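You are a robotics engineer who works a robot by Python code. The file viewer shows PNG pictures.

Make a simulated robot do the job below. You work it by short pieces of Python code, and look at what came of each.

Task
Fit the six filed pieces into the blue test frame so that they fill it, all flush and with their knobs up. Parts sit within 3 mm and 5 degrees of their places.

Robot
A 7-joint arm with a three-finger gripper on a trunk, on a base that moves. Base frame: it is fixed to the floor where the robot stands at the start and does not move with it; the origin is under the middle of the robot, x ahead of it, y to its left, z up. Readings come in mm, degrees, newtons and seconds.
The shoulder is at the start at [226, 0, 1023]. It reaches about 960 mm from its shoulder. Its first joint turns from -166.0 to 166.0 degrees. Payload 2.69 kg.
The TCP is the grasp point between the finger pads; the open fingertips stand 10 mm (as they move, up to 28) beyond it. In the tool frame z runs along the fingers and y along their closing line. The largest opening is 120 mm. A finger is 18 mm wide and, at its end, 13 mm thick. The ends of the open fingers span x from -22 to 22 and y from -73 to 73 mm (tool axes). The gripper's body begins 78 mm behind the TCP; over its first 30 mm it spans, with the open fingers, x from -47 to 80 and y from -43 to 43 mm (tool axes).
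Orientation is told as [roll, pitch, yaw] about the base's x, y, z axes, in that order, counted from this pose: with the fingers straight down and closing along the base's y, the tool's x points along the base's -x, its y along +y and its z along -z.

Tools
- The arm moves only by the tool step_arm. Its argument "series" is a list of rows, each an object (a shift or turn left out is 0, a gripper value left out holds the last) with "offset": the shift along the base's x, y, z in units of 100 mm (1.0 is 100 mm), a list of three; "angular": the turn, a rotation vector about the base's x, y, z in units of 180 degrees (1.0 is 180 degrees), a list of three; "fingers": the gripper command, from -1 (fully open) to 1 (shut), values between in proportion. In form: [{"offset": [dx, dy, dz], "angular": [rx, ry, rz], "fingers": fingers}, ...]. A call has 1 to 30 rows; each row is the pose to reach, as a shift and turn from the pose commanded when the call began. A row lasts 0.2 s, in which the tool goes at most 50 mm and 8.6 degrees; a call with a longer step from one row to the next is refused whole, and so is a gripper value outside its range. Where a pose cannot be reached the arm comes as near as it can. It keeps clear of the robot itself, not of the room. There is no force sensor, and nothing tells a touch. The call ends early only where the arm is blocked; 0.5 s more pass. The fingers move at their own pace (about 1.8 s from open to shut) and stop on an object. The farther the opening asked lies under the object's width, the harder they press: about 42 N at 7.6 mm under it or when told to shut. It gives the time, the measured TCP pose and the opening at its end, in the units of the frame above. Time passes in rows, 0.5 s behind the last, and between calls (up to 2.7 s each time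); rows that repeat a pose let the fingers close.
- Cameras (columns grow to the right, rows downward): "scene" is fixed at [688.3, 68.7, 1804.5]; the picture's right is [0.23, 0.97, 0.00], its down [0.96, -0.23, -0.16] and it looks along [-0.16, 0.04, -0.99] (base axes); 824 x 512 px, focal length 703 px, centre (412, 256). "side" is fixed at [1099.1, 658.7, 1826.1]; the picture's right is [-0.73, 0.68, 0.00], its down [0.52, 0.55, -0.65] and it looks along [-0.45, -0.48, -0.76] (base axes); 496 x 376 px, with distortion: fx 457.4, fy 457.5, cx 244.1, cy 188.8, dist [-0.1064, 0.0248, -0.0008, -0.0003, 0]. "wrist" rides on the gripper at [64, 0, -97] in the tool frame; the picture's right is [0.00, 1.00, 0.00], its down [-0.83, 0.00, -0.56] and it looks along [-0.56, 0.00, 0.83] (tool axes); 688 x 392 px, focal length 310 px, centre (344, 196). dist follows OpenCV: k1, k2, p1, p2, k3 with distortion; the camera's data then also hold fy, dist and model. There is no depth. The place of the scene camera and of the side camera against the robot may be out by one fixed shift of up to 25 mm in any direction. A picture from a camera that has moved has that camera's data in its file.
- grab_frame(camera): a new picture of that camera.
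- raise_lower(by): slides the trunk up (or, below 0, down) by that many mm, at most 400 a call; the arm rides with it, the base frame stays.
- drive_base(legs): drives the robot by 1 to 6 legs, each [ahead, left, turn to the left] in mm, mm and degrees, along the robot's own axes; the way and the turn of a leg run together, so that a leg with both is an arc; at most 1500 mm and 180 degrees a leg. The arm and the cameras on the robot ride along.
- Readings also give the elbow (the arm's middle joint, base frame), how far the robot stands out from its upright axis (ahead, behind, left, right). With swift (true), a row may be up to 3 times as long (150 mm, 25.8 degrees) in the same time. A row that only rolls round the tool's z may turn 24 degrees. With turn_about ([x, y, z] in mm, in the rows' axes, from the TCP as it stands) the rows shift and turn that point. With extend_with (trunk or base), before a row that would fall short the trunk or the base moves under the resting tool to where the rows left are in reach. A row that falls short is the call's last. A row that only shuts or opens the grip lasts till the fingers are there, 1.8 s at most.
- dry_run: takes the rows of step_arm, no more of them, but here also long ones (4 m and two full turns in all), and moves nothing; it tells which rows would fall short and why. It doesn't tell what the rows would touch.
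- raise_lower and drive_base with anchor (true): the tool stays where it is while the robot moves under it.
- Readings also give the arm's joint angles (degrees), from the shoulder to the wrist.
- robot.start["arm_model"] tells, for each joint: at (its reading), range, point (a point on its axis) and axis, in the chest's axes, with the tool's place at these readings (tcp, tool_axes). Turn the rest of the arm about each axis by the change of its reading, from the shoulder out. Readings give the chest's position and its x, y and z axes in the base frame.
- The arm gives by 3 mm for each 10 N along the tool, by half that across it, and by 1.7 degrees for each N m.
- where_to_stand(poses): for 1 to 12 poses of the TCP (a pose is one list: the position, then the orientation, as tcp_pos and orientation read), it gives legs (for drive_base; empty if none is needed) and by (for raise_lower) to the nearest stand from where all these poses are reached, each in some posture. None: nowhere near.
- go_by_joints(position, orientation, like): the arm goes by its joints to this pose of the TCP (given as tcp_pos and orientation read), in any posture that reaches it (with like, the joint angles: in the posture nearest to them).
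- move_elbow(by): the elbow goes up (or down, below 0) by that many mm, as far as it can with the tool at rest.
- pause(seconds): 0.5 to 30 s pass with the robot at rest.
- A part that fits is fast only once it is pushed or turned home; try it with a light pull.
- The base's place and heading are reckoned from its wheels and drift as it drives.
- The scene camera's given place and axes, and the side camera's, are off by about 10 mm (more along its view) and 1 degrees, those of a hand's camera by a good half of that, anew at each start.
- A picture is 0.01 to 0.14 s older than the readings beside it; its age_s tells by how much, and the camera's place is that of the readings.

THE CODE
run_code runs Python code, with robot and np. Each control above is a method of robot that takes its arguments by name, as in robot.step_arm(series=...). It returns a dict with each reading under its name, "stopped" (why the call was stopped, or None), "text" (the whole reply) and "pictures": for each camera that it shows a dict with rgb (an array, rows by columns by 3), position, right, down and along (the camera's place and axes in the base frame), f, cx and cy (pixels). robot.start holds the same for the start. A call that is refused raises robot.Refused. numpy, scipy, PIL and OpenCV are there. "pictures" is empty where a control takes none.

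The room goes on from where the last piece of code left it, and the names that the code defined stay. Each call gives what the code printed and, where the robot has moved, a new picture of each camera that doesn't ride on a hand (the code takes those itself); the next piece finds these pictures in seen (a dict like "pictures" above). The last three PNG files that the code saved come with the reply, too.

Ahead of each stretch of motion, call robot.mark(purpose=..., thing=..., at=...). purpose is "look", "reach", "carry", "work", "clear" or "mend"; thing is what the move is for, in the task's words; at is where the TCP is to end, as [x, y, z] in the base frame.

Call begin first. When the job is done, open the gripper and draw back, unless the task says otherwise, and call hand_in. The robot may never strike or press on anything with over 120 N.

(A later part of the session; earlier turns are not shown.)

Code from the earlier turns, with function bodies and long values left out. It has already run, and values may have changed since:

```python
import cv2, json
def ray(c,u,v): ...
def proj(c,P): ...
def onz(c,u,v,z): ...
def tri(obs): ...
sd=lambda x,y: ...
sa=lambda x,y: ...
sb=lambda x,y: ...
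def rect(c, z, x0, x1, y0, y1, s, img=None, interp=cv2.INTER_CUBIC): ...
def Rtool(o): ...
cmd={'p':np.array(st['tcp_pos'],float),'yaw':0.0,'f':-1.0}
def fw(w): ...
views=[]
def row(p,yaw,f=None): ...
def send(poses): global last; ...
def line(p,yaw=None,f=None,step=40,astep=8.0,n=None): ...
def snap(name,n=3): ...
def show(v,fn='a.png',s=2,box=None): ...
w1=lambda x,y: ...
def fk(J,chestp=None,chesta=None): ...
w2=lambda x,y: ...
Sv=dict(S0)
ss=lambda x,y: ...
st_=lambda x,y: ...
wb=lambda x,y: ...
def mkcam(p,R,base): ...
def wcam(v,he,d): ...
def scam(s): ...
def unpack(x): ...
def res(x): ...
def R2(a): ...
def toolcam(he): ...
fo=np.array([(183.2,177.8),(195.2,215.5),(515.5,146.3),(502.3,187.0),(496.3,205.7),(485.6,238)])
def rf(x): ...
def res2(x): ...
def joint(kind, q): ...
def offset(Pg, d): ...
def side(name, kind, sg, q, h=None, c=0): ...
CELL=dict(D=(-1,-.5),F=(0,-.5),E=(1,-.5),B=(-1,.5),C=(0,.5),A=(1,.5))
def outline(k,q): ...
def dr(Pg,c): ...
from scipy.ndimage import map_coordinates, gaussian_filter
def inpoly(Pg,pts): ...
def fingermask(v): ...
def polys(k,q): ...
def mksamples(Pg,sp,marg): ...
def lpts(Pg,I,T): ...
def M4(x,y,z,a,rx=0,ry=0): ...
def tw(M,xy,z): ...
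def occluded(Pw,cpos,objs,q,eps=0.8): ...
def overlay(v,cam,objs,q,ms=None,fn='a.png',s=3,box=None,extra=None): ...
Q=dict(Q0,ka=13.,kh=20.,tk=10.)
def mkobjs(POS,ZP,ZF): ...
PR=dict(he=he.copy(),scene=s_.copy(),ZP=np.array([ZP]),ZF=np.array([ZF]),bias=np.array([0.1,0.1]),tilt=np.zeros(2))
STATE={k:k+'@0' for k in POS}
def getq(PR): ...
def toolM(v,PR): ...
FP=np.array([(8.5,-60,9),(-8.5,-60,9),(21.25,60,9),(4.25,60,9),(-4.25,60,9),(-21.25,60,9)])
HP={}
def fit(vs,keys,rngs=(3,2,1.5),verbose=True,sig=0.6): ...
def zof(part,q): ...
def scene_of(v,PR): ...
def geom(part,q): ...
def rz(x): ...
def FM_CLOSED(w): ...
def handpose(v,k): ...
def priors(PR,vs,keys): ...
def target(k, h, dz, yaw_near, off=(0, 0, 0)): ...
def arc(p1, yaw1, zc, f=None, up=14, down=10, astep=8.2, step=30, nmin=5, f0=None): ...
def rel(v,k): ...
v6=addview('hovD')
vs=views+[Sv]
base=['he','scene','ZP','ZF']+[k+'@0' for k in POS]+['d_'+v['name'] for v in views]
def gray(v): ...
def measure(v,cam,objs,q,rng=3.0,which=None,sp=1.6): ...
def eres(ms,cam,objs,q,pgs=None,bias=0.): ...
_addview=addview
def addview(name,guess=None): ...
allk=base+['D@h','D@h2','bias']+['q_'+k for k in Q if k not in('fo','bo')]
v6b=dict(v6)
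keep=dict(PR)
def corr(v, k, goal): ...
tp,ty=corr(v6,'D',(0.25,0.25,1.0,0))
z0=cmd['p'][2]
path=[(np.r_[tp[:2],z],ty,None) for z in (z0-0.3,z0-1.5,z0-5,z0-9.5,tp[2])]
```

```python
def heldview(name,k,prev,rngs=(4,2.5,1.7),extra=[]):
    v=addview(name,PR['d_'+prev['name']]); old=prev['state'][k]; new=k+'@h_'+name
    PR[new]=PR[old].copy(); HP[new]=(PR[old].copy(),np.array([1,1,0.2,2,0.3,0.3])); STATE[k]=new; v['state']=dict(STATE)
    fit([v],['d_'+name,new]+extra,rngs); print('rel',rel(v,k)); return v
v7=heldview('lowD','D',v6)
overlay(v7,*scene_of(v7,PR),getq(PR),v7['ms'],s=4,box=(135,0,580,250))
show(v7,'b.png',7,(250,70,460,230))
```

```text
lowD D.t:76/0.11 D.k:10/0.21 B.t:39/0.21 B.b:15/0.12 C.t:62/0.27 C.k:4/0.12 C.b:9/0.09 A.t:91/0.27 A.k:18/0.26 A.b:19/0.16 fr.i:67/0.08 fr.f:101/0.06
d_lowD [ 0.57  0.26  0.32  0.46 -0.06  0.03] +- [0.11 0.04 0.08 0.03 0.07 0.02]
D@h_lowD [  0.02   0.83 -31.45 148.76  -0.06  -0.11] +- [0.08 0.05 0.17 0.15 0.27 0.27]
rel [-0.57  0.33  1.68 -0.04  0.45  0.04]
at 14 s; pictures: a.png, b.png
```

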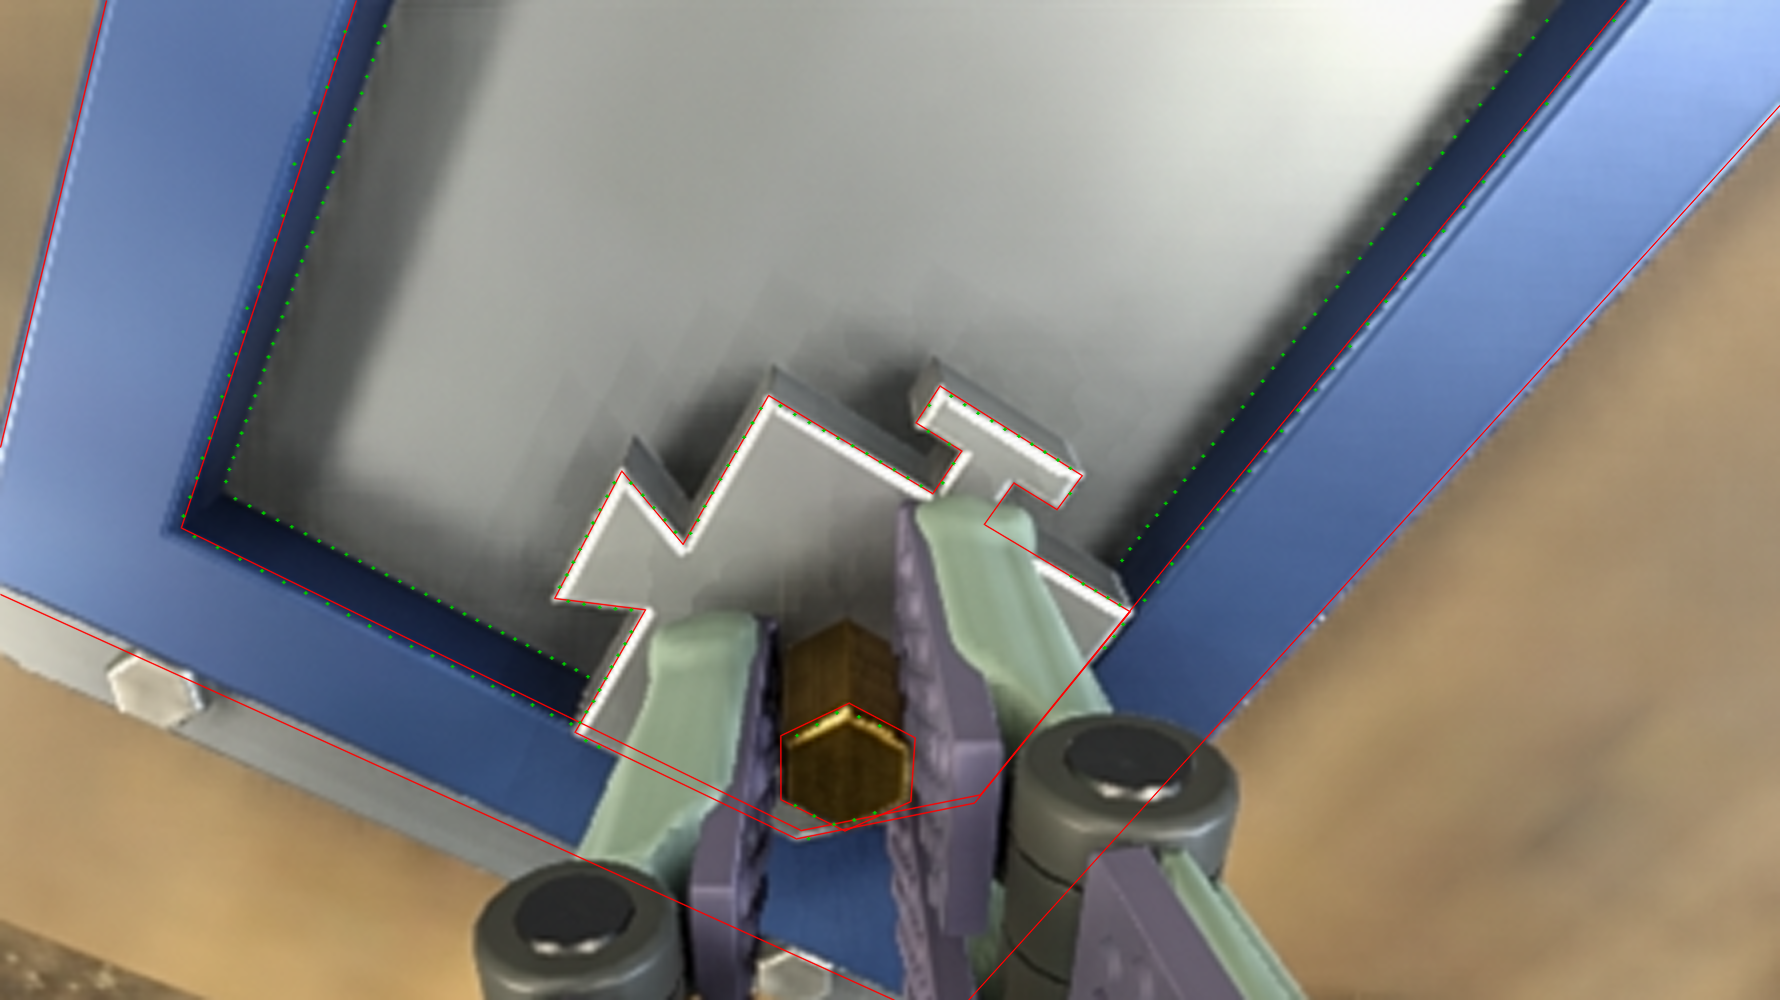

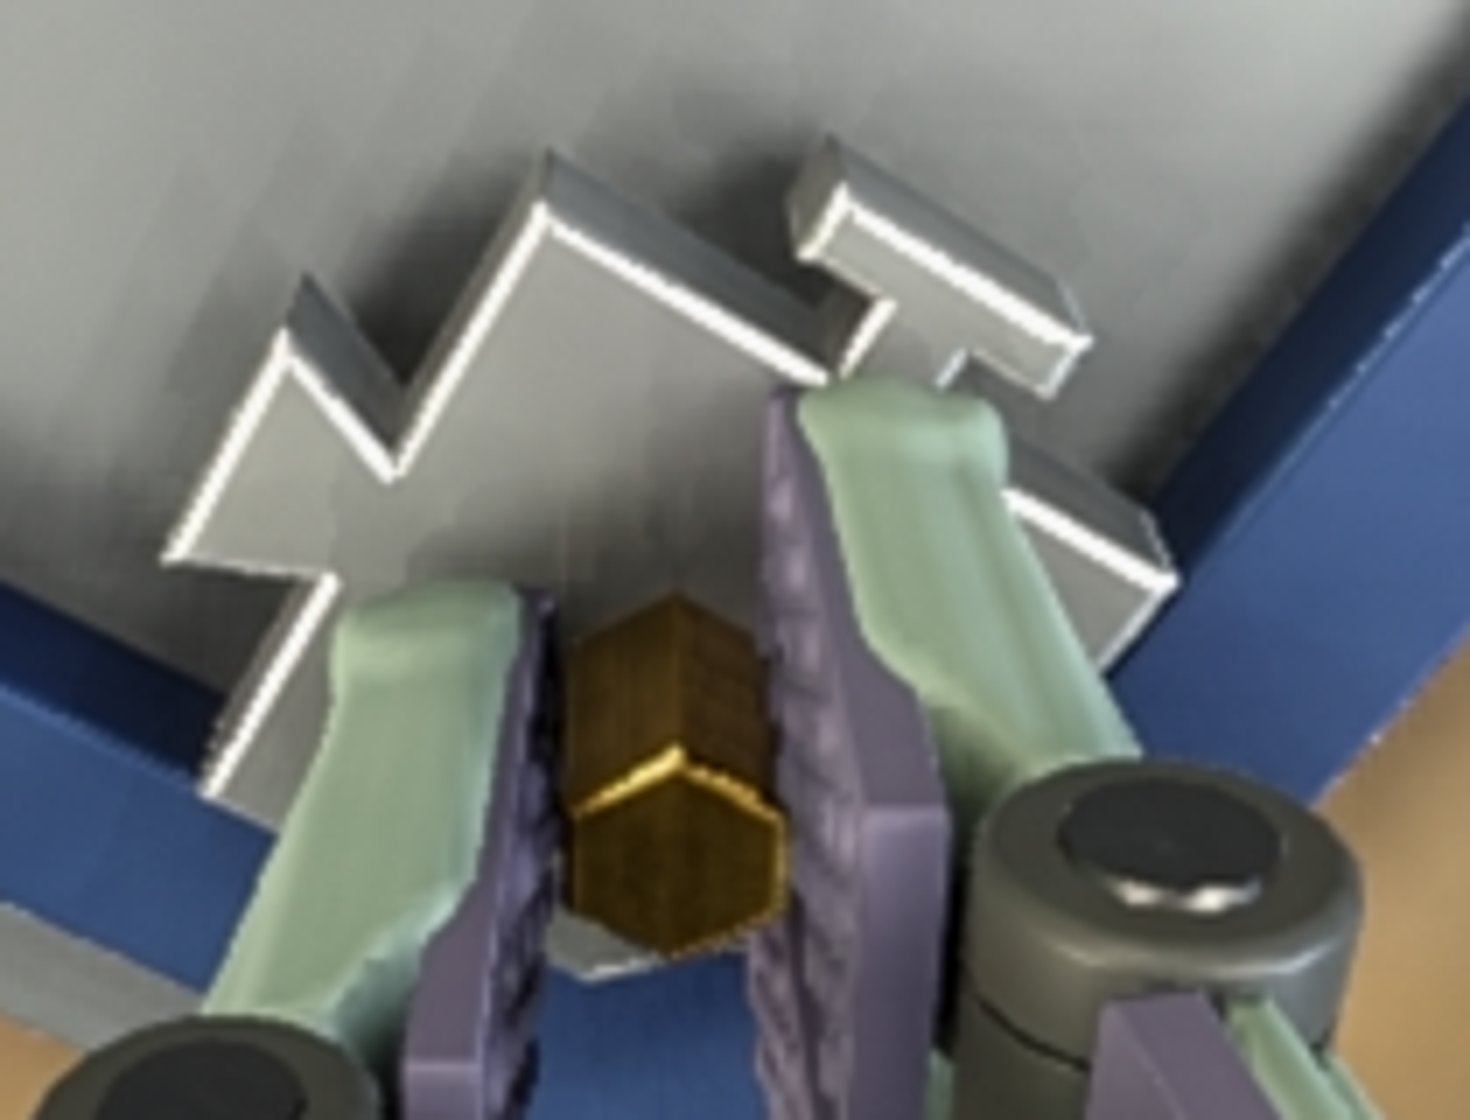

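```python
def priors(PR,vs,keys):
    o=[]
    if 'he' in keys: o+=[((proj(toolcam(PR['he']),FP)-fo)/0.4).ravel(),PR['he'][3:]/0.4]
    for v in vs:
        if v['name']=='scene': o+=[PR['scene'][:3]/20,PR['scene'][3:]]; continue
        d=PR['d_'+v['name']]; lo=v.get('loose'); Ry=R2(v['cyaw'])
        dd=d[:3]-np.r_[Ry@PR['ax'],0]; ro=np.r_[Ry@v['ori'][:2],(v['ori'][2]-v['cyaw']+180)%360-180]
        o+=[dd/(1.5 if lo else 0.8),(v['cp']+dd-v['tcp'])/1.5,(d[3:]-ro)/(0.25 if lo else 0.15)]
    for k in keys:
        if k[:2]=='q_': o.append((PR[k]-Q[k[2:]])/(0.02 if k=='q_L' else 0.5))
        if k=='bias': o.append((PR[k]-0.15)/0.1)
        if '@f' in k and k not in HP: o.append(PR[k]/[1,1,1.5,0.3])
        if k in HP: o.append((PR[k]-HP[k][0])/HP[k][1])
    return np.concatenate(o)
PR['ax']=np.array([-1.0,0.3])
_fm=fingermask
def fingermask(v):
    if v['name']!='scene' and 16<v['w']<=26: return np.maximum(_fm(dict(v,w=13)),_fm(dict(v,w=30)))
    return _fm(v)
tp,ty=corr(v7,'D',(-0.1,0.0,-0.3,0)); print(tp,ty)
robot.mark(purpose='carry',thing='filed piece with the cut corner',at=[float(x) for x in tp])
r=send([(tp+[0,0,0.8],ty,None),(tp,ty,None)])
robot.mark(purpose='clear',thing='filed piece with the cut corner',at=[float(x) for x in tp])
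r=send([(tp,ty,fw(25))])
```

```text
[627.3  205.97 907.29] 213.6256908143292
cmd [627.3  205.97 907.29] 213.63 | meas [624.9, 206.6, 906.9] [-0.1, 0.3, -146.4] w 13.2 stopped None t 14.4 J [-85.3, 107.3, 83.5, 111.3, 71.8, 89.6, -60.5]
cmd [627.3  205.97 907.29] 213.63 | meas [626.3, 205.9, 908.4] [-0.1, 0.3, -146.4] w 25.3 stopped None t 14.9 J [-85.3, 107.3, 83.5, 111.2, 71.7, 89.6, -60.4]
at 15 s; pictures: scene, side
```

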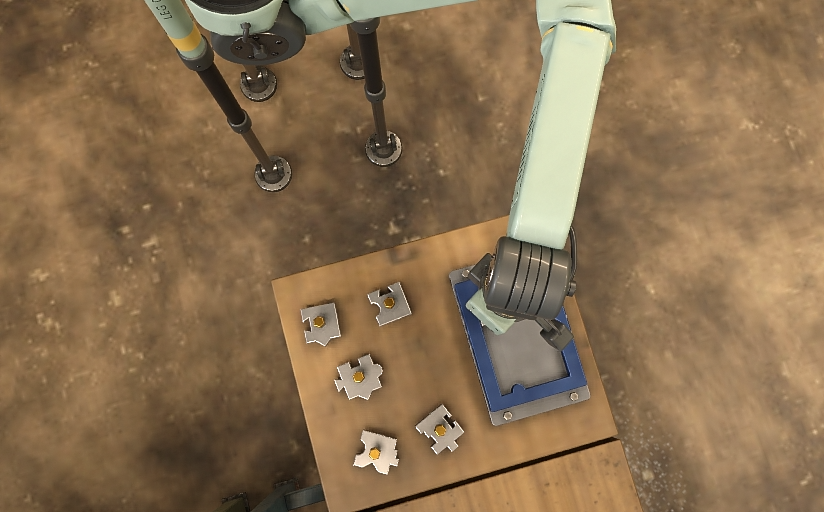

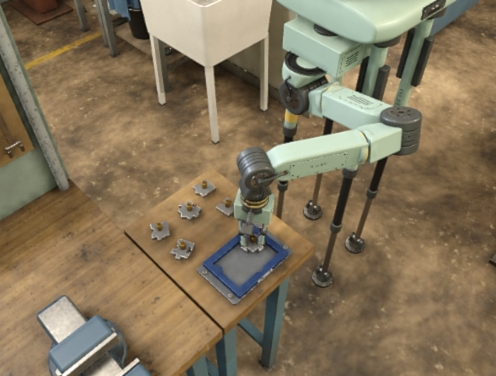

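```python
def placedview(name,k,prev,rngs=(4,2.5,1.7),extra=[]):
    v=addview(name,PR['d_'+prev['name']]); new=k+'@f_'+name
    PR[new]=np.array([0,0,0,-0.2]); STATE[k]=new; v['state']=dict(STATE)
    fit([v],['d_'+name,new]+extra,rngs); print('rel',rel(v,k)); return v
v8=placedview('relD','D',v7)
overlay(v8,*scene_of(v8,PR),getq(PR),v8['ms'],s=4,box=(135,0,580,250))
vs=views+[Sv]
def allkeys(vs,shape=True):
    ks=['he','ax','scene','ZP','ZF','bias']+sorted({i for v in vs for i in v['state'].values()})+['d_'+v['name'] for v in vs if v['name']!='scene']
    return ks+(['q_'+k for k in Q if k not in('fo','bo')] if shape else [])
fit(vs,allkeys(vs),(2,))
for v in (v6,v7,v8): print(rel(v,'D'))
```

```text
relD D.t:54/0.14 D.k:10/0.17 B.t:24/0.22 B.b:8/0.07 C.t:61/0.26 C.k:3/0.21 C.b:8/0.13 A.t:78/0.31 A.k:17/0.18 A.b:15/0.14 fr.i:60/0.08 fr.f:94/0.07
d_relD [-0.09  0.97  0.96  0.38 -0.16  0.02] +- [0.12 0.04 0.08 0.03 0.08 0.02]
D@f_relD [-0.42  0.47  0.06 -0.01] +- [0.12 0.08 0.22 0.25]
rel [-0.42  0.47 -0.01  0.06  0.   -0.  ]
start E.t:90/0.08 E.k:16/0.10 E.b:23/0.20 B.t:26/0.07 B.b:5/0.08 C.t:14/0.10 C.b:4/0.21 A.t:66/0.12 A.k:3/0.09 A.b:16/0.11 fr.i:10/0.07
in1 D.t:98/0.08 D.k:8/0.11 D.b:14/0.08 F.t:64/0.10 F.k:15/0.06 F.b:15/0.14 E.t:91/0.11 E.k:17/0.08 E.b:24/0.15 B.t:114/0.10 B.k:18/0.13 B.b:1/0.11 C.t:121/0.19 C.k:18/0.18 C.b:14/0.08 A.t:120/0.16 A.k:16/0.12 fr.i:73/0.08 fr.f:48/0.07
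in2 D.t:127/0.10 D.k:18/0.15 D.b:2/0.71 F.t:120/0.10 F.k:18/0.10 F.b:15/0.11 E.t:68/0.16 E.k:18/0.11 E.b:3/0.08 B.t:46/0.12 B.k:5/0.07 C.t:121/0.16 C.k:13/0.14 C.b:1/0.08 fr.i:121/0.09 fr.f:49/0.06
aboveD D.t:97/0.15 D.k:17/0.12 F.t:45/0.09 F.b:8/0.20 E.t:91/0.19 E.k:18/0.18 E.b:3/0.18 B.t:13/0.05 C.t:50/0.14 C.k:9/0.14 fr.i:63/0.17 fr.f:52/0.08
atD D.t:61/0.15 D.k:17/0.12 F.t:40/0.13 F.k:6/0.07 F.b:4/0.26 E.t:73/0.24 E.k:11/0.17 E.b:1/0.15 B.t:12/0.09 C.t:49/0.25 C.k:7/0.08 fr.i:106/0.17 fr.f:62/0.06
gripD D.t:76/0.14 D.k:9/0.06 F.t:51/0.11 F.k:18/0.17 F.b:7/0.19 E.t:73/0.23 E.k:11/0.14 E.b:2/0.09 B.t:13/0.08 C.t:50/0.28 C.k:7/0.18 fr.i:103/0.18 fr.f:56/0.04
hovD D.t:76/0.14 D.k:10/0.19 F.t:15/0.62 F.b:1/0.30 B.t:40/0.18 B.b:16/0.10 C.t:73/0.17 C.k:13/0.18 C.b:12/0.10 A.t:94/0.27 A.k:17/0.16 A.b:18/0.23 fr.i:68/0.08 fr.f:104/0.07
lowD D.t:76/0.10 D.k:10/0.18 B.t:39/0.19 B.b:15/0.07 C.t:62/0.24 C.k:4/0.12 C.b:9/0.14 A.t:91/0.25 A.k:18/0.19 A.b:18/0.19 fr.i:68/0.06 fr.f:102/0.04
relD D.t:54/0.11 D.k:10/0.17 B.t:24/0.16 B.b:8/0.05 C.t:61/0.25 C.k:3/0.15 C.b:8/0.13 A.t:78/0.29 A.k:17/0.19 A.b:15/0.13 fr.i:62/0.09 fr.f:94/0.05
scene D.t:127/0.10 D.k:18/0.16 F.t:127/0.15 F.k:18/0.11 E.t:104/0.18 E.k:18/0.09 B.t:114/0.11 B.k:18/0.09 C.t:121/0.11 C.k:18/0.11 A.t:120/0.12 A.k:18/0.07 fr.i:123/0.28
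he [ 3.18 -0.6   7.13 -0.24 -0.17  0.01] +- [0.14 0.21 0.13 0.06 0.06 0.07]
ax [-0.94 -0.07] +- [0.34 0.31]
scene [-6.08  9.59 -7.33  0.26 -0.25  0.06] +- [5.57 5.6  0.97 0.34 0.34 0.09]
ZP [867.5] +- [0.34]
ZF [876.03] +- [0.38]
bias [0.27 0.21] +- [0.04 0.03]
A@0 [598.02 -20.24  88.12] +- [0.36 0.33 0.15]
B@0 [594.79  73.68 -81.9 ] +- [0.3  0.3  0.14]
C@0 [678.41  13.91 -82.54] +- [0.33 0.31 0.12]
D@0 [ 678.89  109.84 -168.91] +- [0.29 0.3  0.13]
D@f_relD [-0.39  0.46  0.07 -0.03] +- [0.14 0.09 0.23 0.26]
D@h [ -0.24   0.83 -31.6  150.01   0.08   0.02] +- [0.13 0.09 0.21 0.16 0.19 0.19]
D@h2 [  0.04   0.87 -31.5  148.77  -0.05  -0.01] +- [0.12 0.09 0.17 0.17 0.27 0.27]
D@h_lowD [  0.04   0.87 -31.46 148.7   -0.05  -0.1 ] +- [0.11 0.09 0.17 0.16 0.27 0.27]
E@0 [ 776.11   12.8  -118.55] +- [0.36 0.37 0.14]
F@0 [767.4  99.9 -65.1] +- [0.32 0.35 0.16]
frame@0 [673.4  230.52   2.26] +- [0.33 0.32 0.1 ]
d_start [-1.4   0.13  0.04 -0.04 -0.02 -0.  ] +- [0.58 0.53 0.55 0.09 0.08 0.07]
d_in1 [ 0.42  1.17  0.71 -0.21 -0.05 -0.19] +- [0.38 0.35 0.36 0.08 0.08 0.06]
d_in2 [-1.86 -0.68  0.55 -0.16 -0.13 -0.04] +- [0.32 0.34 0.31 0.08 0.08 0.07]
d_aboveD [-1.2  -0.73 -0.83 -0.04 -0.08  0.05] +- [0.3  0.32 0.3  0.08 0.09 0.07]
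d_atD [-1.07 -0.49  1.38  0.06  0.11  0.26] +- [0.3  0.32 0.3  0.07 0.08 0.06]
d_gripD [-1.35 -0.71 -0.18  0.12  0.05  0.31] +- [0.3  0.32 0.3  0.07 0.08 0.06]
d_hovD [ 1.39  0.51 -0.59 -0.16 -0.06 -0.06] +- [0.33 0.33 0.3  0.07 0.08 0.06]
d_lowD [ 0.33  0.34 -0.02  0.31 -0.24  0.02] +- [0.33 0.33 0.3  0.07 0.09 0.06]
d_relD [-0.14  1.03  0.67  0.23 -0.16 -0.02] +- [0.33 0.33 0.3  0.07 0.09 0.06]
{'L': 46.0, 'g': 0.38, 'gf': 0.17, 'dn': 5.03, 'dh': 8.88, 'dd': 8.99, 'tn': 3.6, 'th': 9.1, 't1': 4.49, 'td': 9.47, 'sh': 5.81, 'sd': 9.1, 'vh': 9.91, 'vd': 9.01, 'ph': 10.0, 'pm': 0.33, 'p1': 4.49, 'pd': 8.81, 'rh': 8.94, 'rd': 8.85, 'ch': 15.88, 'fo': 18.4, 'ka': 13.09, 'kh': 19.98, 'tk': 11.11, 'bp': 0.41, 'bf': 0.75, 'bk': 0.76, 'tf': 11.41, 'bo': 1.08}
[ 2.49  1.04 14.01 -1.28 -0.12 -0.02]
[-0.6   0.35  1.75  0.05  0.29 -0.14]
[-0.39  0.46 -0.03  0.07  0.   -0.  ]
at 15 s; pictures: a.png
```

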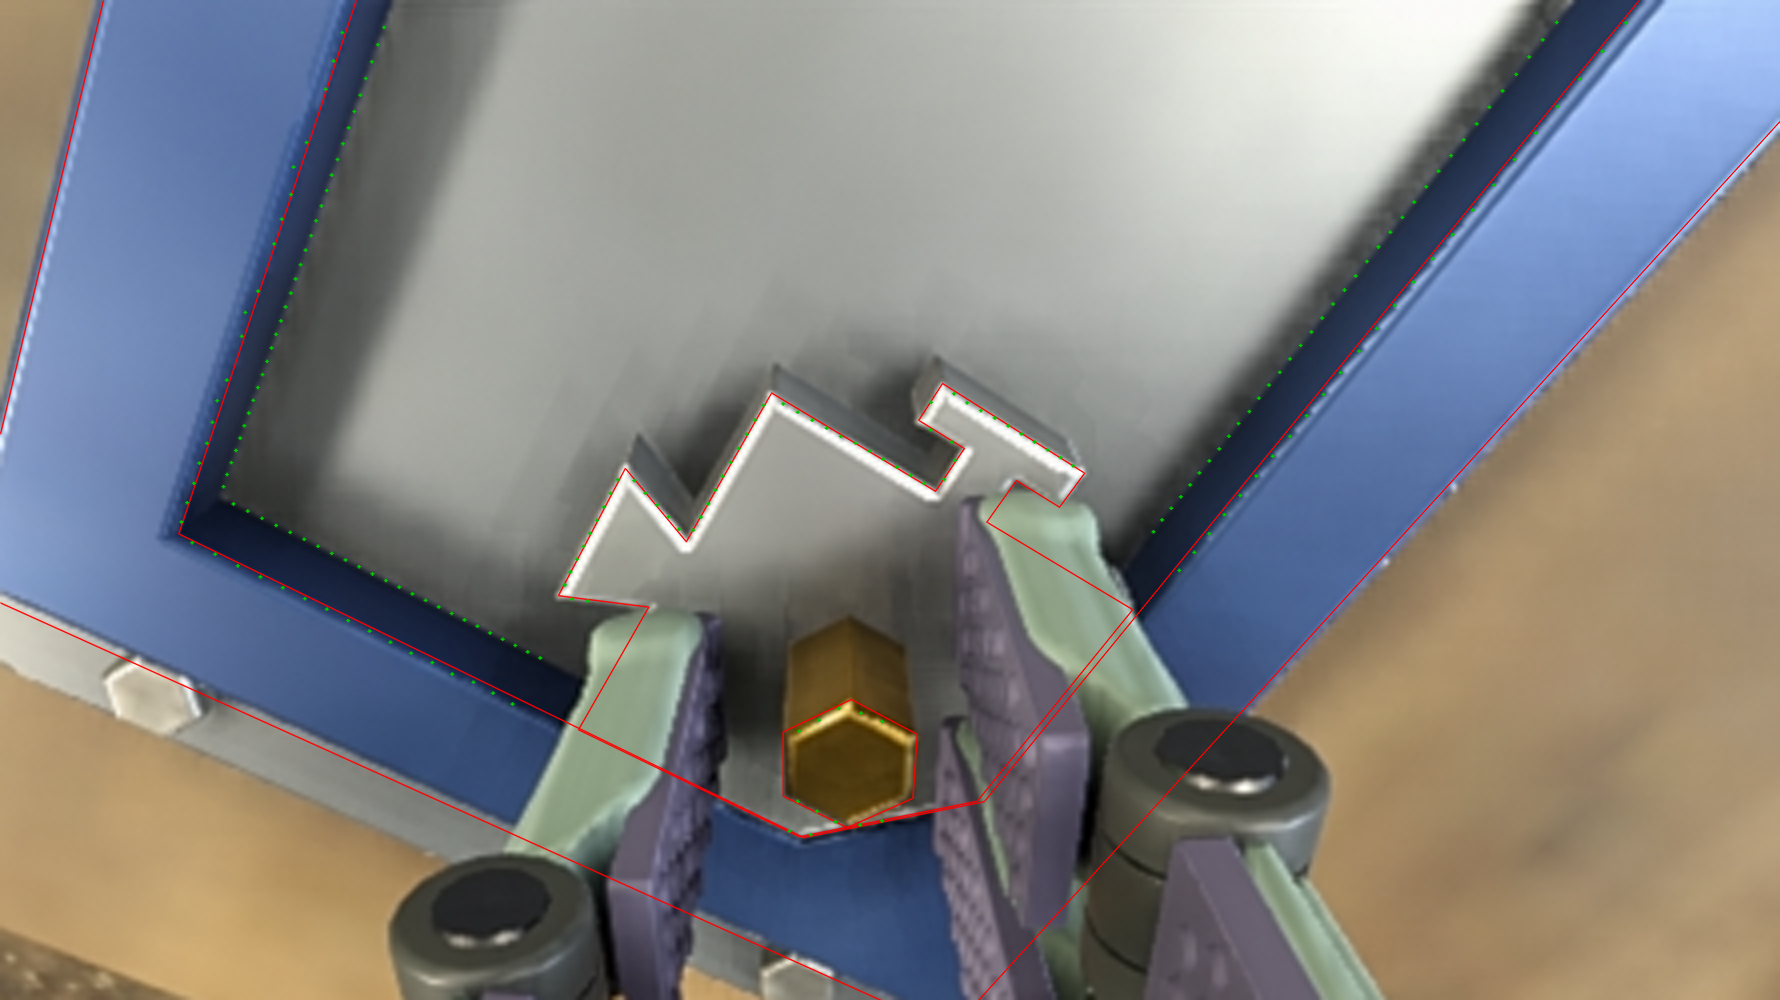

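```python
def grasp_target(k,near):
    p=PR[k+'@0']; yaw=p[2]-30; yaw+=60*np.round((near-yaw)/60)
    return np.r_[p[:2]-R2(yaw)@(PR['ax']+[0,0.6]),PR['ZP'][0]+31.6],yaw
def hop(p1,yaw1,zc=940,f=None,zup=931,zdn=922):
    # leave a knob straight up, cross while turning, come down straight over the next knob
    p0=cmd['p'].copy(); sv=p0.copy()
    pre=[(p0+[0,0,(zup-p0[2])*0.4],cmd['yaw'],None)]
    mid=arc(np.r_[p1[:2],zdn],yaw1,zc,f=f,up=zup-p0[2],down=0.0,f0=cmd['f'],step=38,nmin=4)
    mid[-1]=(np.r_[p1[:2],zdn+8],yaw1,f)
    return pre+mid+[(np.r_[p1[:2],z],yaw1,f) for z in (zdn-5,p1[2]+5,p1[2])]
tp,ty=grasp_target('F',205); print(tp,ty)
path=hop(tp,ty,f=fw(30))
for a in path: print(a)
print(robot.dry_run(series=[row(*a) for a in path])['text'])
robot.mark(purpose='reach',thing='filed piece with the T-slot',at=[float(x) for x in tp])
r=send(path)
```

```text
[766.33  99.98 899.1 ] 204.8972312951264
(array([627.3 , 205.97, 916.78]), np.float64(213.6256908143292), None)
(array([627.3 , 205.97, 931.  ]), np.float64(213.6256908143292), 0.5833333333333333)
(array([641.2 , 195.37, 937.3 ]), np.float64(212.75284486240892), 0.5)
(array([669.01, 174.18, 940.  ]), np.float64(211.00715295856835), 0.5)
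(array([696.81, 152.98, 940.  ]), np.float64(209.26146105472782), 0.5)
(array([724.62, 131.78, 940.  ]), np.float64(207.51576915088725), 0.5)
(array([752.42, 110.58, 935.5 ]), np.float64(205.7700772470467), 0.5)
(array([766.33,  99.98, 930.  ]), np.float64(204.8972312951264), 0.5)
(array([766.33,  99.98, 917.  ]), np.float64(204.8972312951264), 0.5)
(array([766.33,  99.98, 904.1 ]), np.float64(204.8972312951264), 0.5)
(array([766.33,  99.98, 899.1 ]), np.float64(204.8972312951264), 0.5)
every row is in reach
cmd [766.33  99.98 899.1 ] 204.9 | meas [765.6, 100.2, 899.0] [0.1, -0.1, -155.3] w 30.3 stopped None t 17.4 J [-56.5, 106.0, 89.7, 89.6, 73.8, 90.4, -57.9]
at 17 s; pictures: scene, side
```

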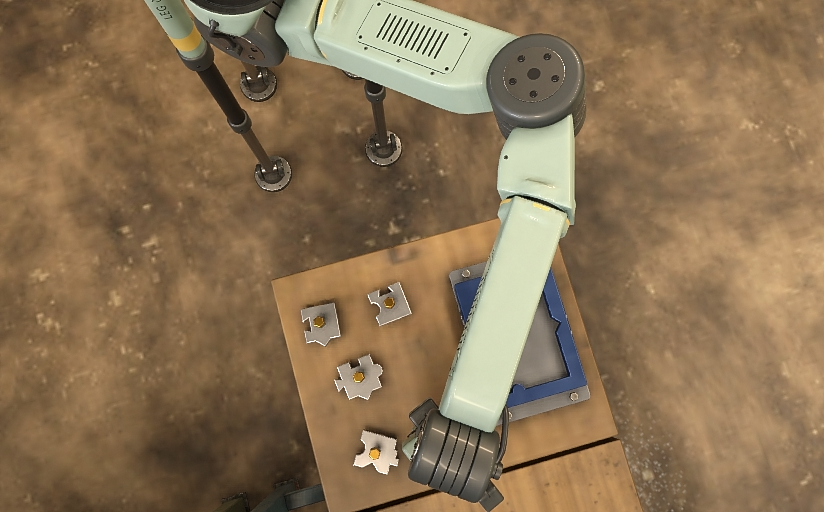

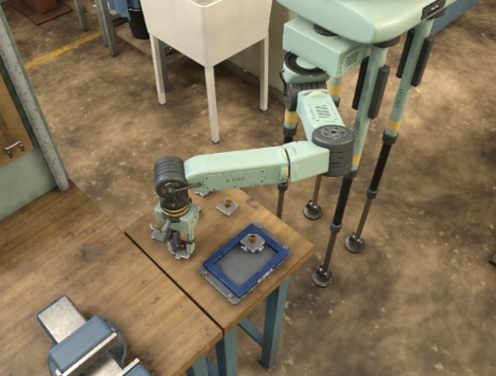

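```python
def guess(): return np.r_[R2(cmd['yaw'])@PR['ax'],0,0,0,0]
v9=addview('atF',guess()); fit([v9],['d_atF'],(6,4,2.5,1.7)); print(handpose(v9,'F'), PR['d_atF']-guess())
overlay(v9,*scene_of(v9,PR),getq(PR),v9['ms'],s=2)
```

```text
atF D.t:115/0.19 D.k:17/0.09 F.t:47/0.23 F.k:17/0.15 E.t:52/0.24 E.k:16/0.15 E.b:6/0.12 B.t:52/0.22 B.k:4/0.08 B.b:12/0.07 C.t:41/0.18 C.k:10/0.09 C.b:2/0.07 A.t:52/0.41 A.b:7/0.18 fr.i:46/0.17 fr.f:2/0.40
d_atF [ 1.7   0.29  1.07 -0.15  0.15 -0.06] +- [0.05 0.07 0.07 0.03 0.03 0.02]
[  0.61   0.03 -32.67  90.06   0.     0.  ] [ 0.88 -0.17  1.07 -0.15  0.15 -0.06]
at 17 s; pictures: a.png
```

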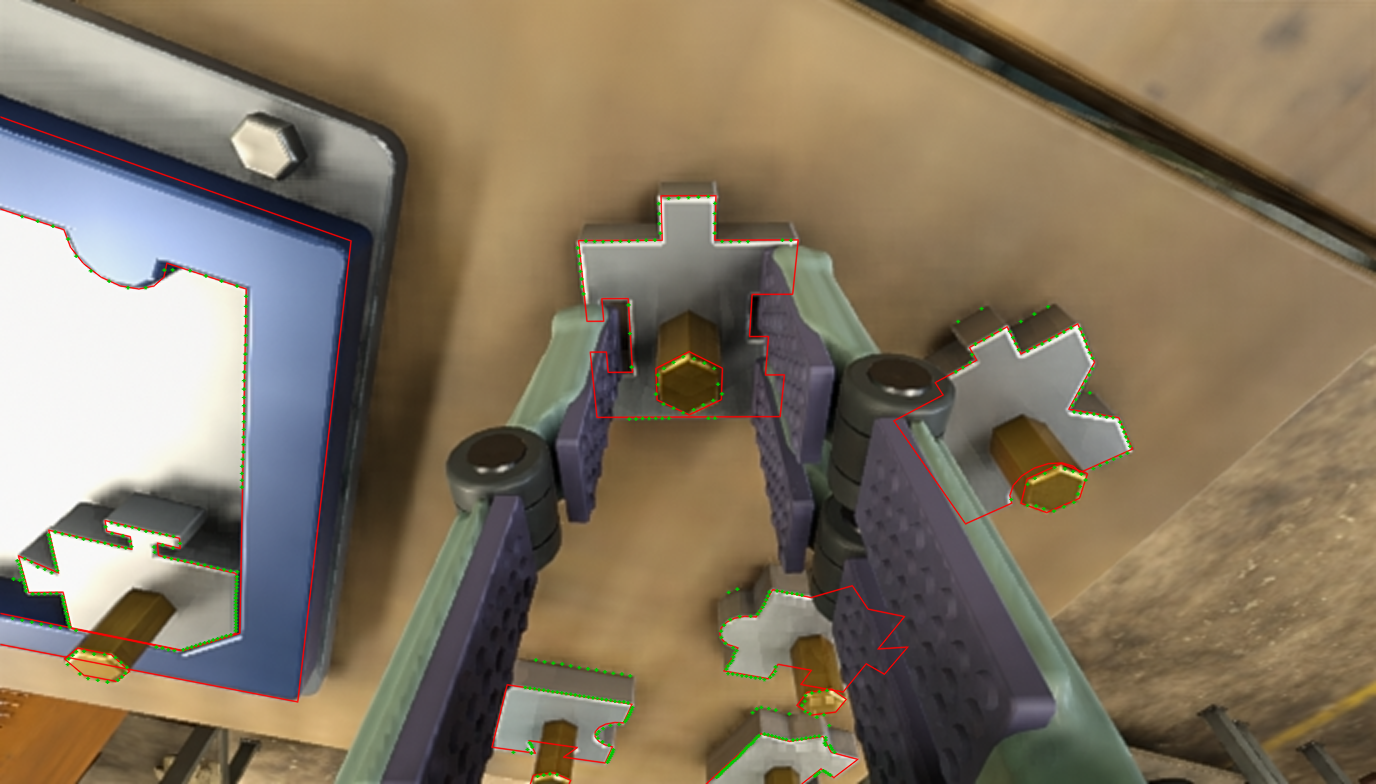

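```python
r=send([(cmd['p'],cmd['yaw'],1.0)])
```

```text
cmd [766.33  99.98 899.1 ] 204.9 | meas [765.8, 99.4, 900.3] [0.1, 0.0, -155.3] w 12.8 stopped None t 18.3 J [-56.6, 106.0, 89.7, 89.8, 74.0, 90.2, -58.0]
at 18 s; pictures: scene, side
```

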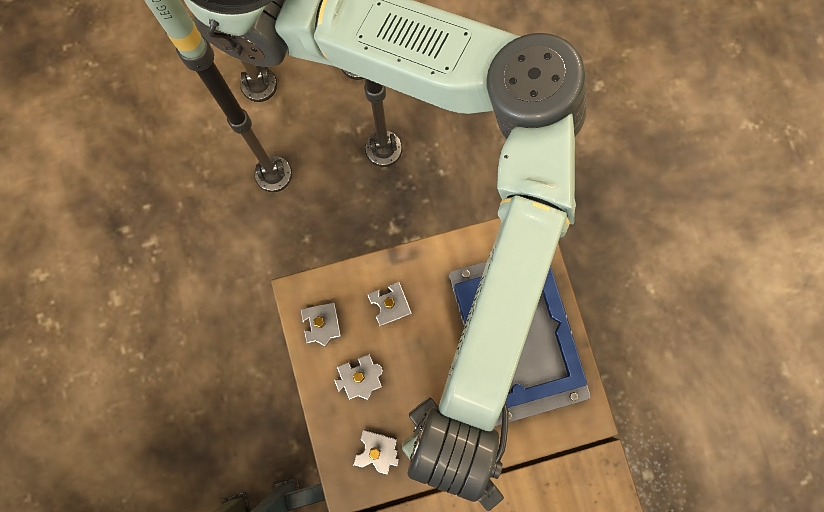

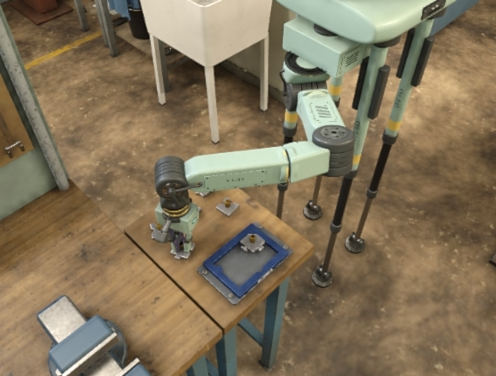

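```python
def gripview(name,k,prev):
    v=addview(name,PR['d_'+prev['name']]); v['skip'].append(k)
    fit([v],['d_'+name],(4,2.5,1.7),verbose=False); v['skip'].remove(k)
    h=k+'@h_'+name; PR[h]=handpose(v,k); STATE[k]=h; v['state']=dict(STATE)
    HP[h]=(PR[h].copy(),np.array([2,2,0.15,3,0.2,0.2]))
    fit([v],[h],(4,2.5,1.7)); print('d-guess',PR['d_'+name]-guess()); return v
v10=gripview('gripF','F',v9)
vs=views+[Sv]
fit(vs,allkeys(vs),(2,),verbose=False)
for k in ['he','ax','ZP','ZF','frame@0','D@f_relD','F@h_gripF','d_gripF']: print(k,PR[k])
print({k:round(float(x),2) for k,x in getq(PR).items()})
overlay(v10,*scene_of(v10,PR),getq(PR),v10['ms'],s=7,box=(255,70,435,220))
```

```text
gripF D.t:115/0.16 D.k:18/0.15 F.t:45/0.12 F.k:9/0.15 E.t:90/0.24 E.k:17/0.13 E.b:7/0.09 B.t:36/0.52 B.b:7/0.03 C.t:30/0.18 C.b:1/0.04 A.t:30/0.16 A.b:12/0.54 fr.i:47/0.10 fr.f:2/0.46
F@h_gripF [  0.77   1.05 -31.53  90.68  -0.02  -0.02] +- [0.08 0.11 0.14 0.26 0.2  0.19]
d-guess [ 0.68  0.2  -0.06 -0.12 -0.05  0.02]
he [ 3.21 -0.63  7.15 -0.25 -0.18  0.02]
ax [-1.22 -0.1 ]
ZP [867.45]
ZF [875.67]
frame@0 [673.25 230.74   2.19]
D@f_relD [-0.34  0.52 -0.03  0.1 ]
F@h_gripF [  0.76   1.06 -31.53  90.69  -0.01  -0.02]
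d_gripF [ 1.29  0.51 -0.24 -0.12 -0.02 -0.13]
{'L': 46.0, 'g': 0.39, 'gf': 0.31, 'dn': 5.01, 'dh': 8.88, 'dd': 9.0, 'tn': 3.58, 'th': 9.09, 't1': 4.5, 'td': 9.46, 'sh': 5.88, 'sd': 9.13, 'vh': 9.86, 'vd': 8.95, 'ph': 9.95, 'pm': 0.26, 'p1': 4.5, 'pd': 8.83, 'rh': 8.89, 'rd': 8.85, 'ch': 15.97, 'fo': 18.4, 'ka': 13.05, 'kh': 19.99, 'tk': 11.18, 'bp': 0.43, 'bf': 0.77, 'bk': 0.75, 'tf': 11.49, 'bo': 1.08}
at 18 s; pictures: a.png
```

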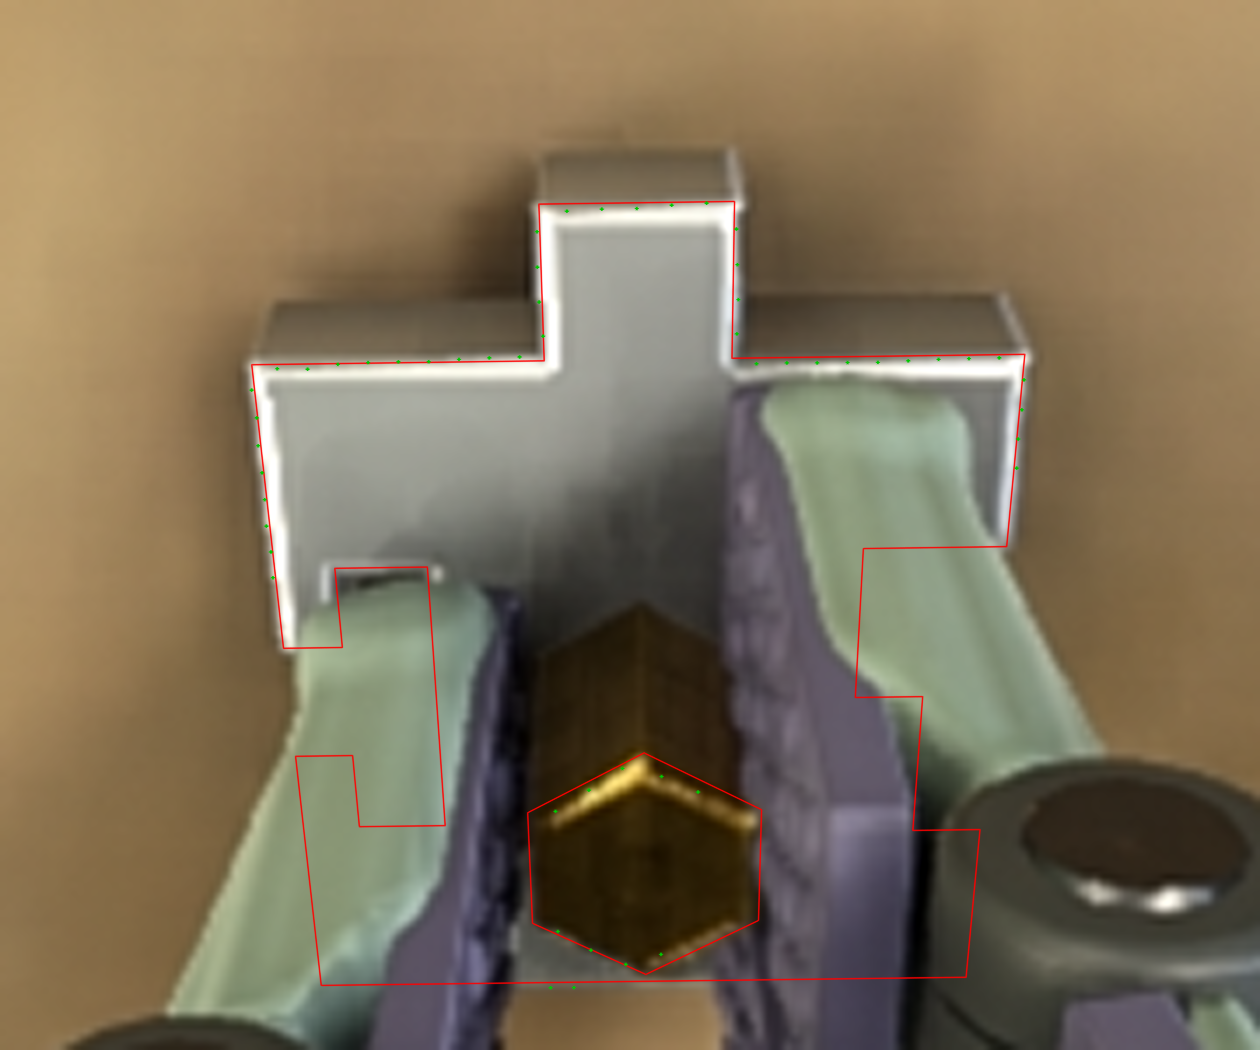

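```python
def carry(k,off,yaw_near,gap=2.0,zc=938):
    h=PR[STATE[k]]; tp,ty=target(k,h,11.3+gap,yaw_near,np.array(off,float)); tp[:2]-=R2(ty)@PR['ax']; tp[2]+=0.2
    path=arc(tp+[0,0,9],ty,zc,down=0.0)
    path[-1]=(tp+[0,0,11],ty,None)
    path+=[(tp+[0,0,dz],ty,None) for dz in (5,1.8,0.5,0)]
    return tp,ty,path
tp,ty,path=carry('F',(-0.2,0.35,0),272)
for a in path: print(a)
print(robot.dry_run(series=[row(*a) for a in path])['text'])
robot.mark(purpose='carry',thing='filed piece with the T-slot',at=[float(tp[0]),float(tp[1]),float(tp[2]-13)])
r=send(path)
```

```text
(array([766.33,  99.98, 913.1 ]), np.float64(204.8972312951264), None)
(array([761.44, 105.61, 930.53]), np.float64(208.38247808383213), None)
(array([752.21, 116.25, 938.  ]), np.float64(214.96572201805407), None)
(array([741.36, 128.77, 938.  ]), np.float64(222.71071488184455), None)
(array([730.51, 141.28, 938.  ]), np.float64(230.45570774563504), None)
(array([719.65, 153.8 , 938.  ]), np.float64(238.20070060942555), None)
(array([708.8 , 166.31, 938.  ]), np.float64(245.94569347321607), None)
(array([697.94, 178.83, 938.  ]), np.float64(253.69068633700655), None)
(array([687.09, 191.34, 938.  ]), np.float64(261.43567920079704), None)
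(array([677.86, 201.98, 935.92]), np.float64(268.018923135019), None)
(array([672.97, 207.61, 931.7 ]), np.float64(271.5041699237247), None)
(array([672.97, 207.61, 925.7 ]), np.float64(271.5041699237247), None)
(array([672.97, 207.61, 922.5 ]), np.float64(271.5041699237247), None)
(array([672.97, 207.61, 921.2 ]), np.float64(271.5041699237247), None)
(array([672.97, 207.61, 920.7 ]), np.float64(271.5041699237247), None)
every row is in reach
cmd [672.97 207.61 920.7 ] 271.5 | meas [671.1, 209.1, 921.0] [-0.1, 0.0, -88.7] w 12.8 stopped None t 21.5 J [-78.1, 107.4, 84.3, 101.7, 71.8, 91.8, -116.1]
at 22 s; pictures: scene, side
```

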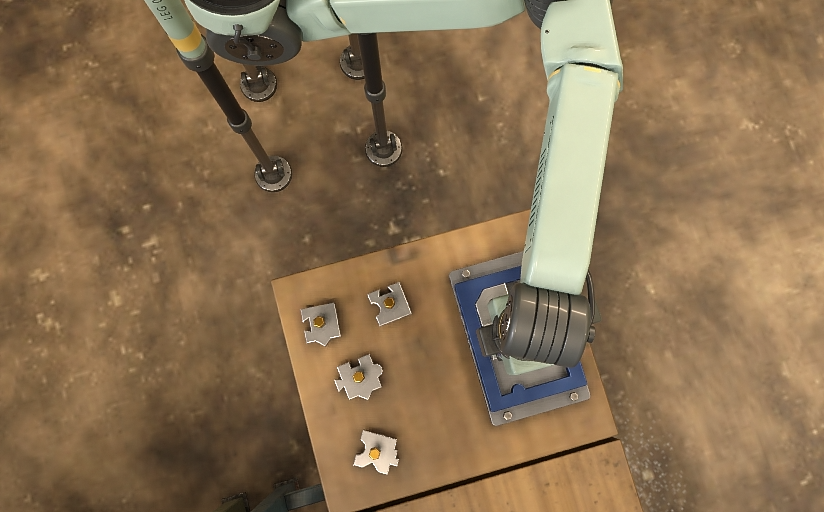

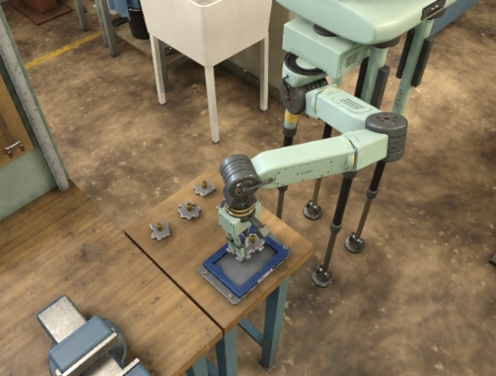

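```python
def heldview(name,k,prev,rngs=(4,2.5,1.7),extra=[],g=None):
    v=addview(name,guess() if g is None else g); old=prev['state'][k]; new=k+'@h_'+name
    PR[new]=PR[old].copy(); HP[new]=(PR[old].copy(),np.array([1,1,0.15,2,0.3,0.3])); STATE[k]=new; v['state']=dict(STATE)
    fit([v],['d_'+name,new]+extra,rngs); print('rel',rel(v,k),'d-guess',PR['d_'+name]-guess()); return v
def clearance(v,k,pose=None):
    # least gap between piece k (at cell pose x,y,ang) and each neighbour / the frame
    q=getq(PR)
    def poly(kk,p): return outline(kk,q)@R2(p[2]).T+np.array(CELL[kk])*q['L']+p[:2]
    if pose is None: r_=rel(v,k); pose=r_[[0,1,3]]
    A=poly(k,np.array(pose,float)); out={}
    def sd(Pg,pts): return np.array([cv2.pointPolygonTest(Pg.astype(np.float32),(float(a),float(b)),True) for a,b in pts])
    F=outline('frame',q); out['frame']=min(sd(F,A).min(),(-sd(A,F)).min())
    for k2,ins in v['state'].items():
        if '@f' in ins and k2!=k:
            B=poly(k2,PR[ins][:3]); g=min((-sd(B,A)).min(),(-sd(A,B)).min())
            if g<3: out[k2]=g
    return {a:round(float(b),2) for a,b in out.items()}
v11=heldview('hovF','F',v10,(6,4,2.5,1.7)); print(clearance(v11,'F'))
overlay(v11,*scene_of(v11,PR),getq(PR),v11['ms'],s=3,box=(60,0,620,330))
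```

```text
hovF D.t:71/0.20 D.k:18/0.14 F.t:42/0.11 F.k:10/0.18 B.t:46/0.18 B.b:2/0.67 C.t:99/0.17 C.k:15/0.12 C.b:15/0.10 A.t:26/0.14 A.b:4/0.04 fr.i:57/0.18 fr.f:78/0.10
d_hovF [-0.71  1.6  -0.44  0.19 -0.03 -0.13] +- [0.09 0.06 0.06 0.02 0.06 0.02]
F@h_hovF [  0.81   0.96 -31.54  90.55  -0.01  -0.11] +- [0.09 0.11 0.14 0.26 0.28 0.27]
rel [-0.83  0.8  13.05 -0.27  0.08 -0.03] d-guess [-0.57  0.38 -0.44  0.19 -0.03 -0.13]
{'frame': 1.39, 'D': 0.19}
at 22 s; pictures: a.png
```

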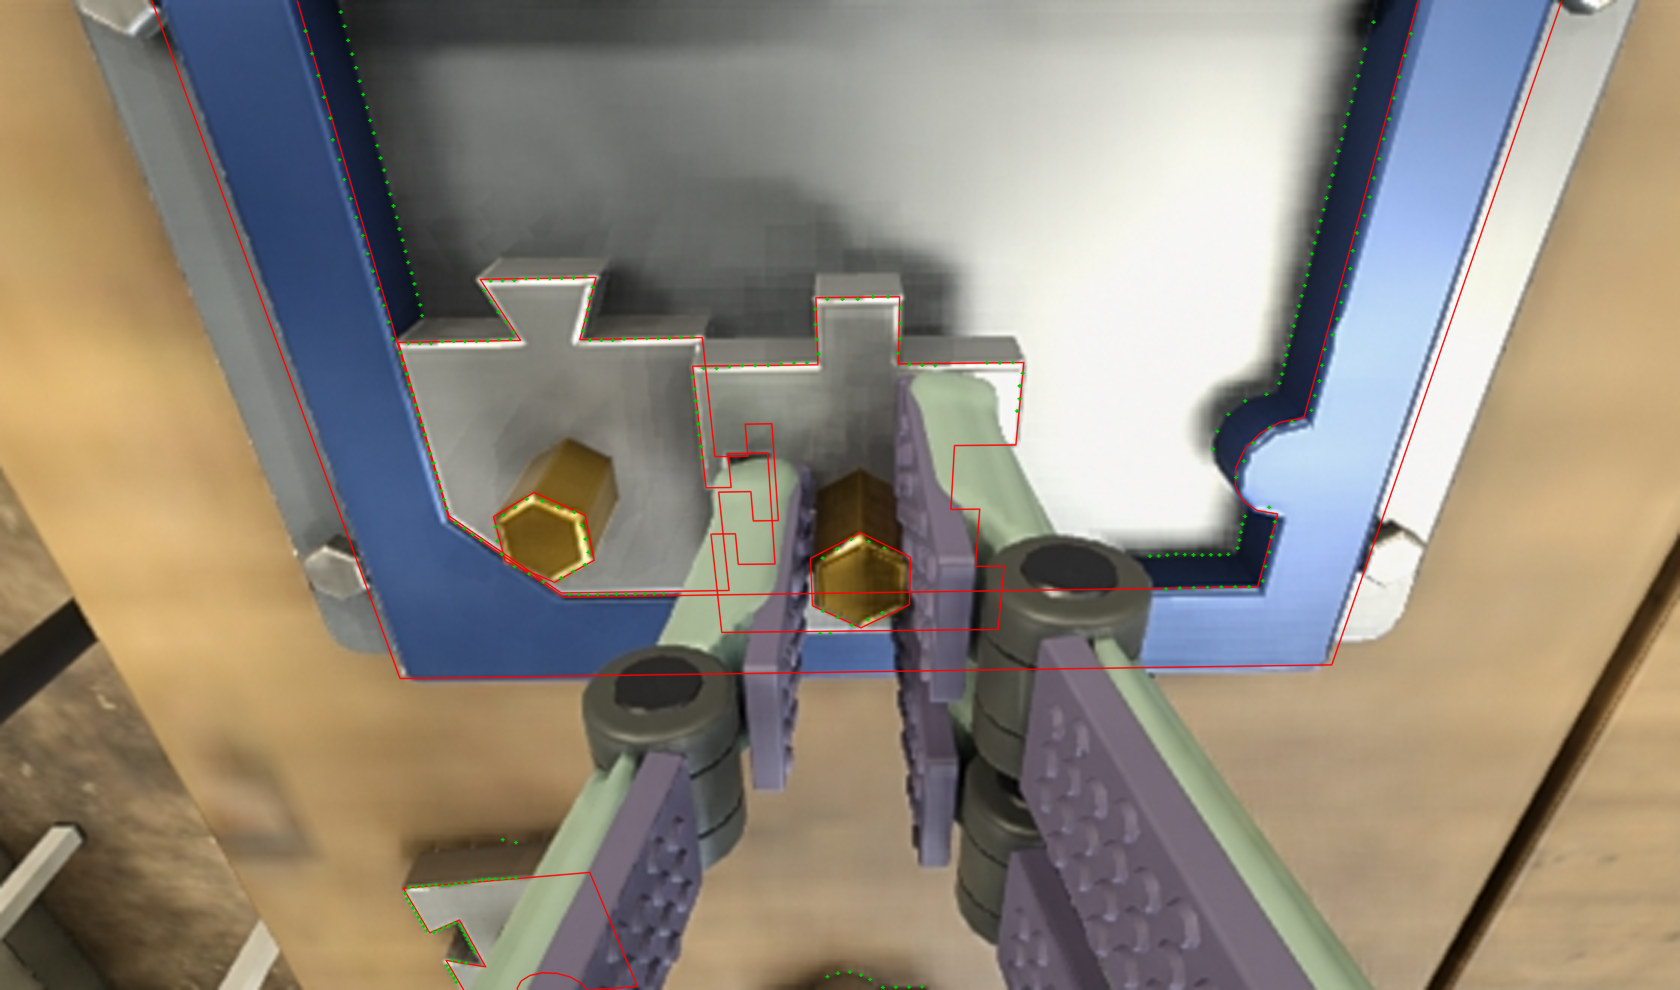

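```python
vs=views+[Sv]
fit(vs,allkeys(vs),(2,),verbose=False)
for k in ['he','ax','ZP','ZF','frame@0','D@f_relD','F@h_hovF']: print(k,PR[k])
print({k:round(float(x),2) for k,x in getq(PR).items()}); print(rel(v11,'F'),clearance(v11,'F'))
def corr(v,k,goal):
    e=np.array(goal,float)-rel(v,k)[:4]; h=PR[v['state'][k]]
    yaw=cmd['yaw']+e[3]; hh=h[:2]+PR['ax']
    dxy=R2(PR['frame@0'][2])@e[:2]-(R2(yaw)@hh-R2(cmd['yaw'])@hh)
    return cmd['p']+np.r_[dxy,e[2]],yaw
def insert(v,k,goal):
    tp,ty=corr(v,k,goal); z0=cmd['p'][2]; H=z0-tp[2]
    return tp,ty,[(np.r_[tp[:2],z0-dz],ty,None) for dz in (0.4,1.0,2.2,4.5,H-4.5,H-1.3,H)]
tp,ty,path=insert(v11,'F',(-0.15,0.25,-0.2,0)); print(tp-cmd['p'],ty-cmd['yaw'])
robot.mark(purpose='carry',thing='filed piece with the T-slot',at=[float(x) for x in tp])
r=send(path)
```

```text
he [ 3.16 -0.67  7.11 -0.27 -0.15  0.01]
ax [-1.23 -0.12]
ZP [867.48]
ZF [875.73]
frame@0 [673.25 230.76   2.18]
D@f_relD [-0.23  0.48  0.03  0.16]
F@h_hovF [  0.81   0.96 -31.54  90.55  -0.01  -0.1 ]
{'L': 46.0, 'g': 0.39, 'gf': 0.31, 'dn': 5.0, 'dh': 8.94, 'dd': 9.0, 'tn': 3.58, 'th': 9.07, 't1': 4.5, 'td': 9.46, 'sh': 5.88, 'sd': 9.14, 'vh': 9.89, 'vd': 8.98, 'ph': 9.94, 'pm': 0.24, 'p1': 4.52, 'pd': 8.85, 'rh': 8.85, 'rd': 8.94, 'ch': 15.95, 'fo': 18.4, 'ka': 13.05, 'kh': 20.01, 'tk': 11.2, 'bp': 0.42, 'bf': 0.81, 'bk': 0.73, 'tf': 11.53, 'bo': 1.08}
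[-0.81  0.73 12.98 -0.27  0.06 -0.01] {'frame': 1.32, 'D': 0.07}
[  0.68  -0.46 -13.18] 0.2659453748968872
cmd [673.66 207.16 907.52] 271.77 | meas [672.4, 205.4, 907.9] [0.0, 0.2, -88.0] w 12.8 stopped None t 23.4 J [-77.9, 106.7, 85.5, 102.4, 72.8, 90.7, -117.0]
at 23 s; pictures: scene, side
```

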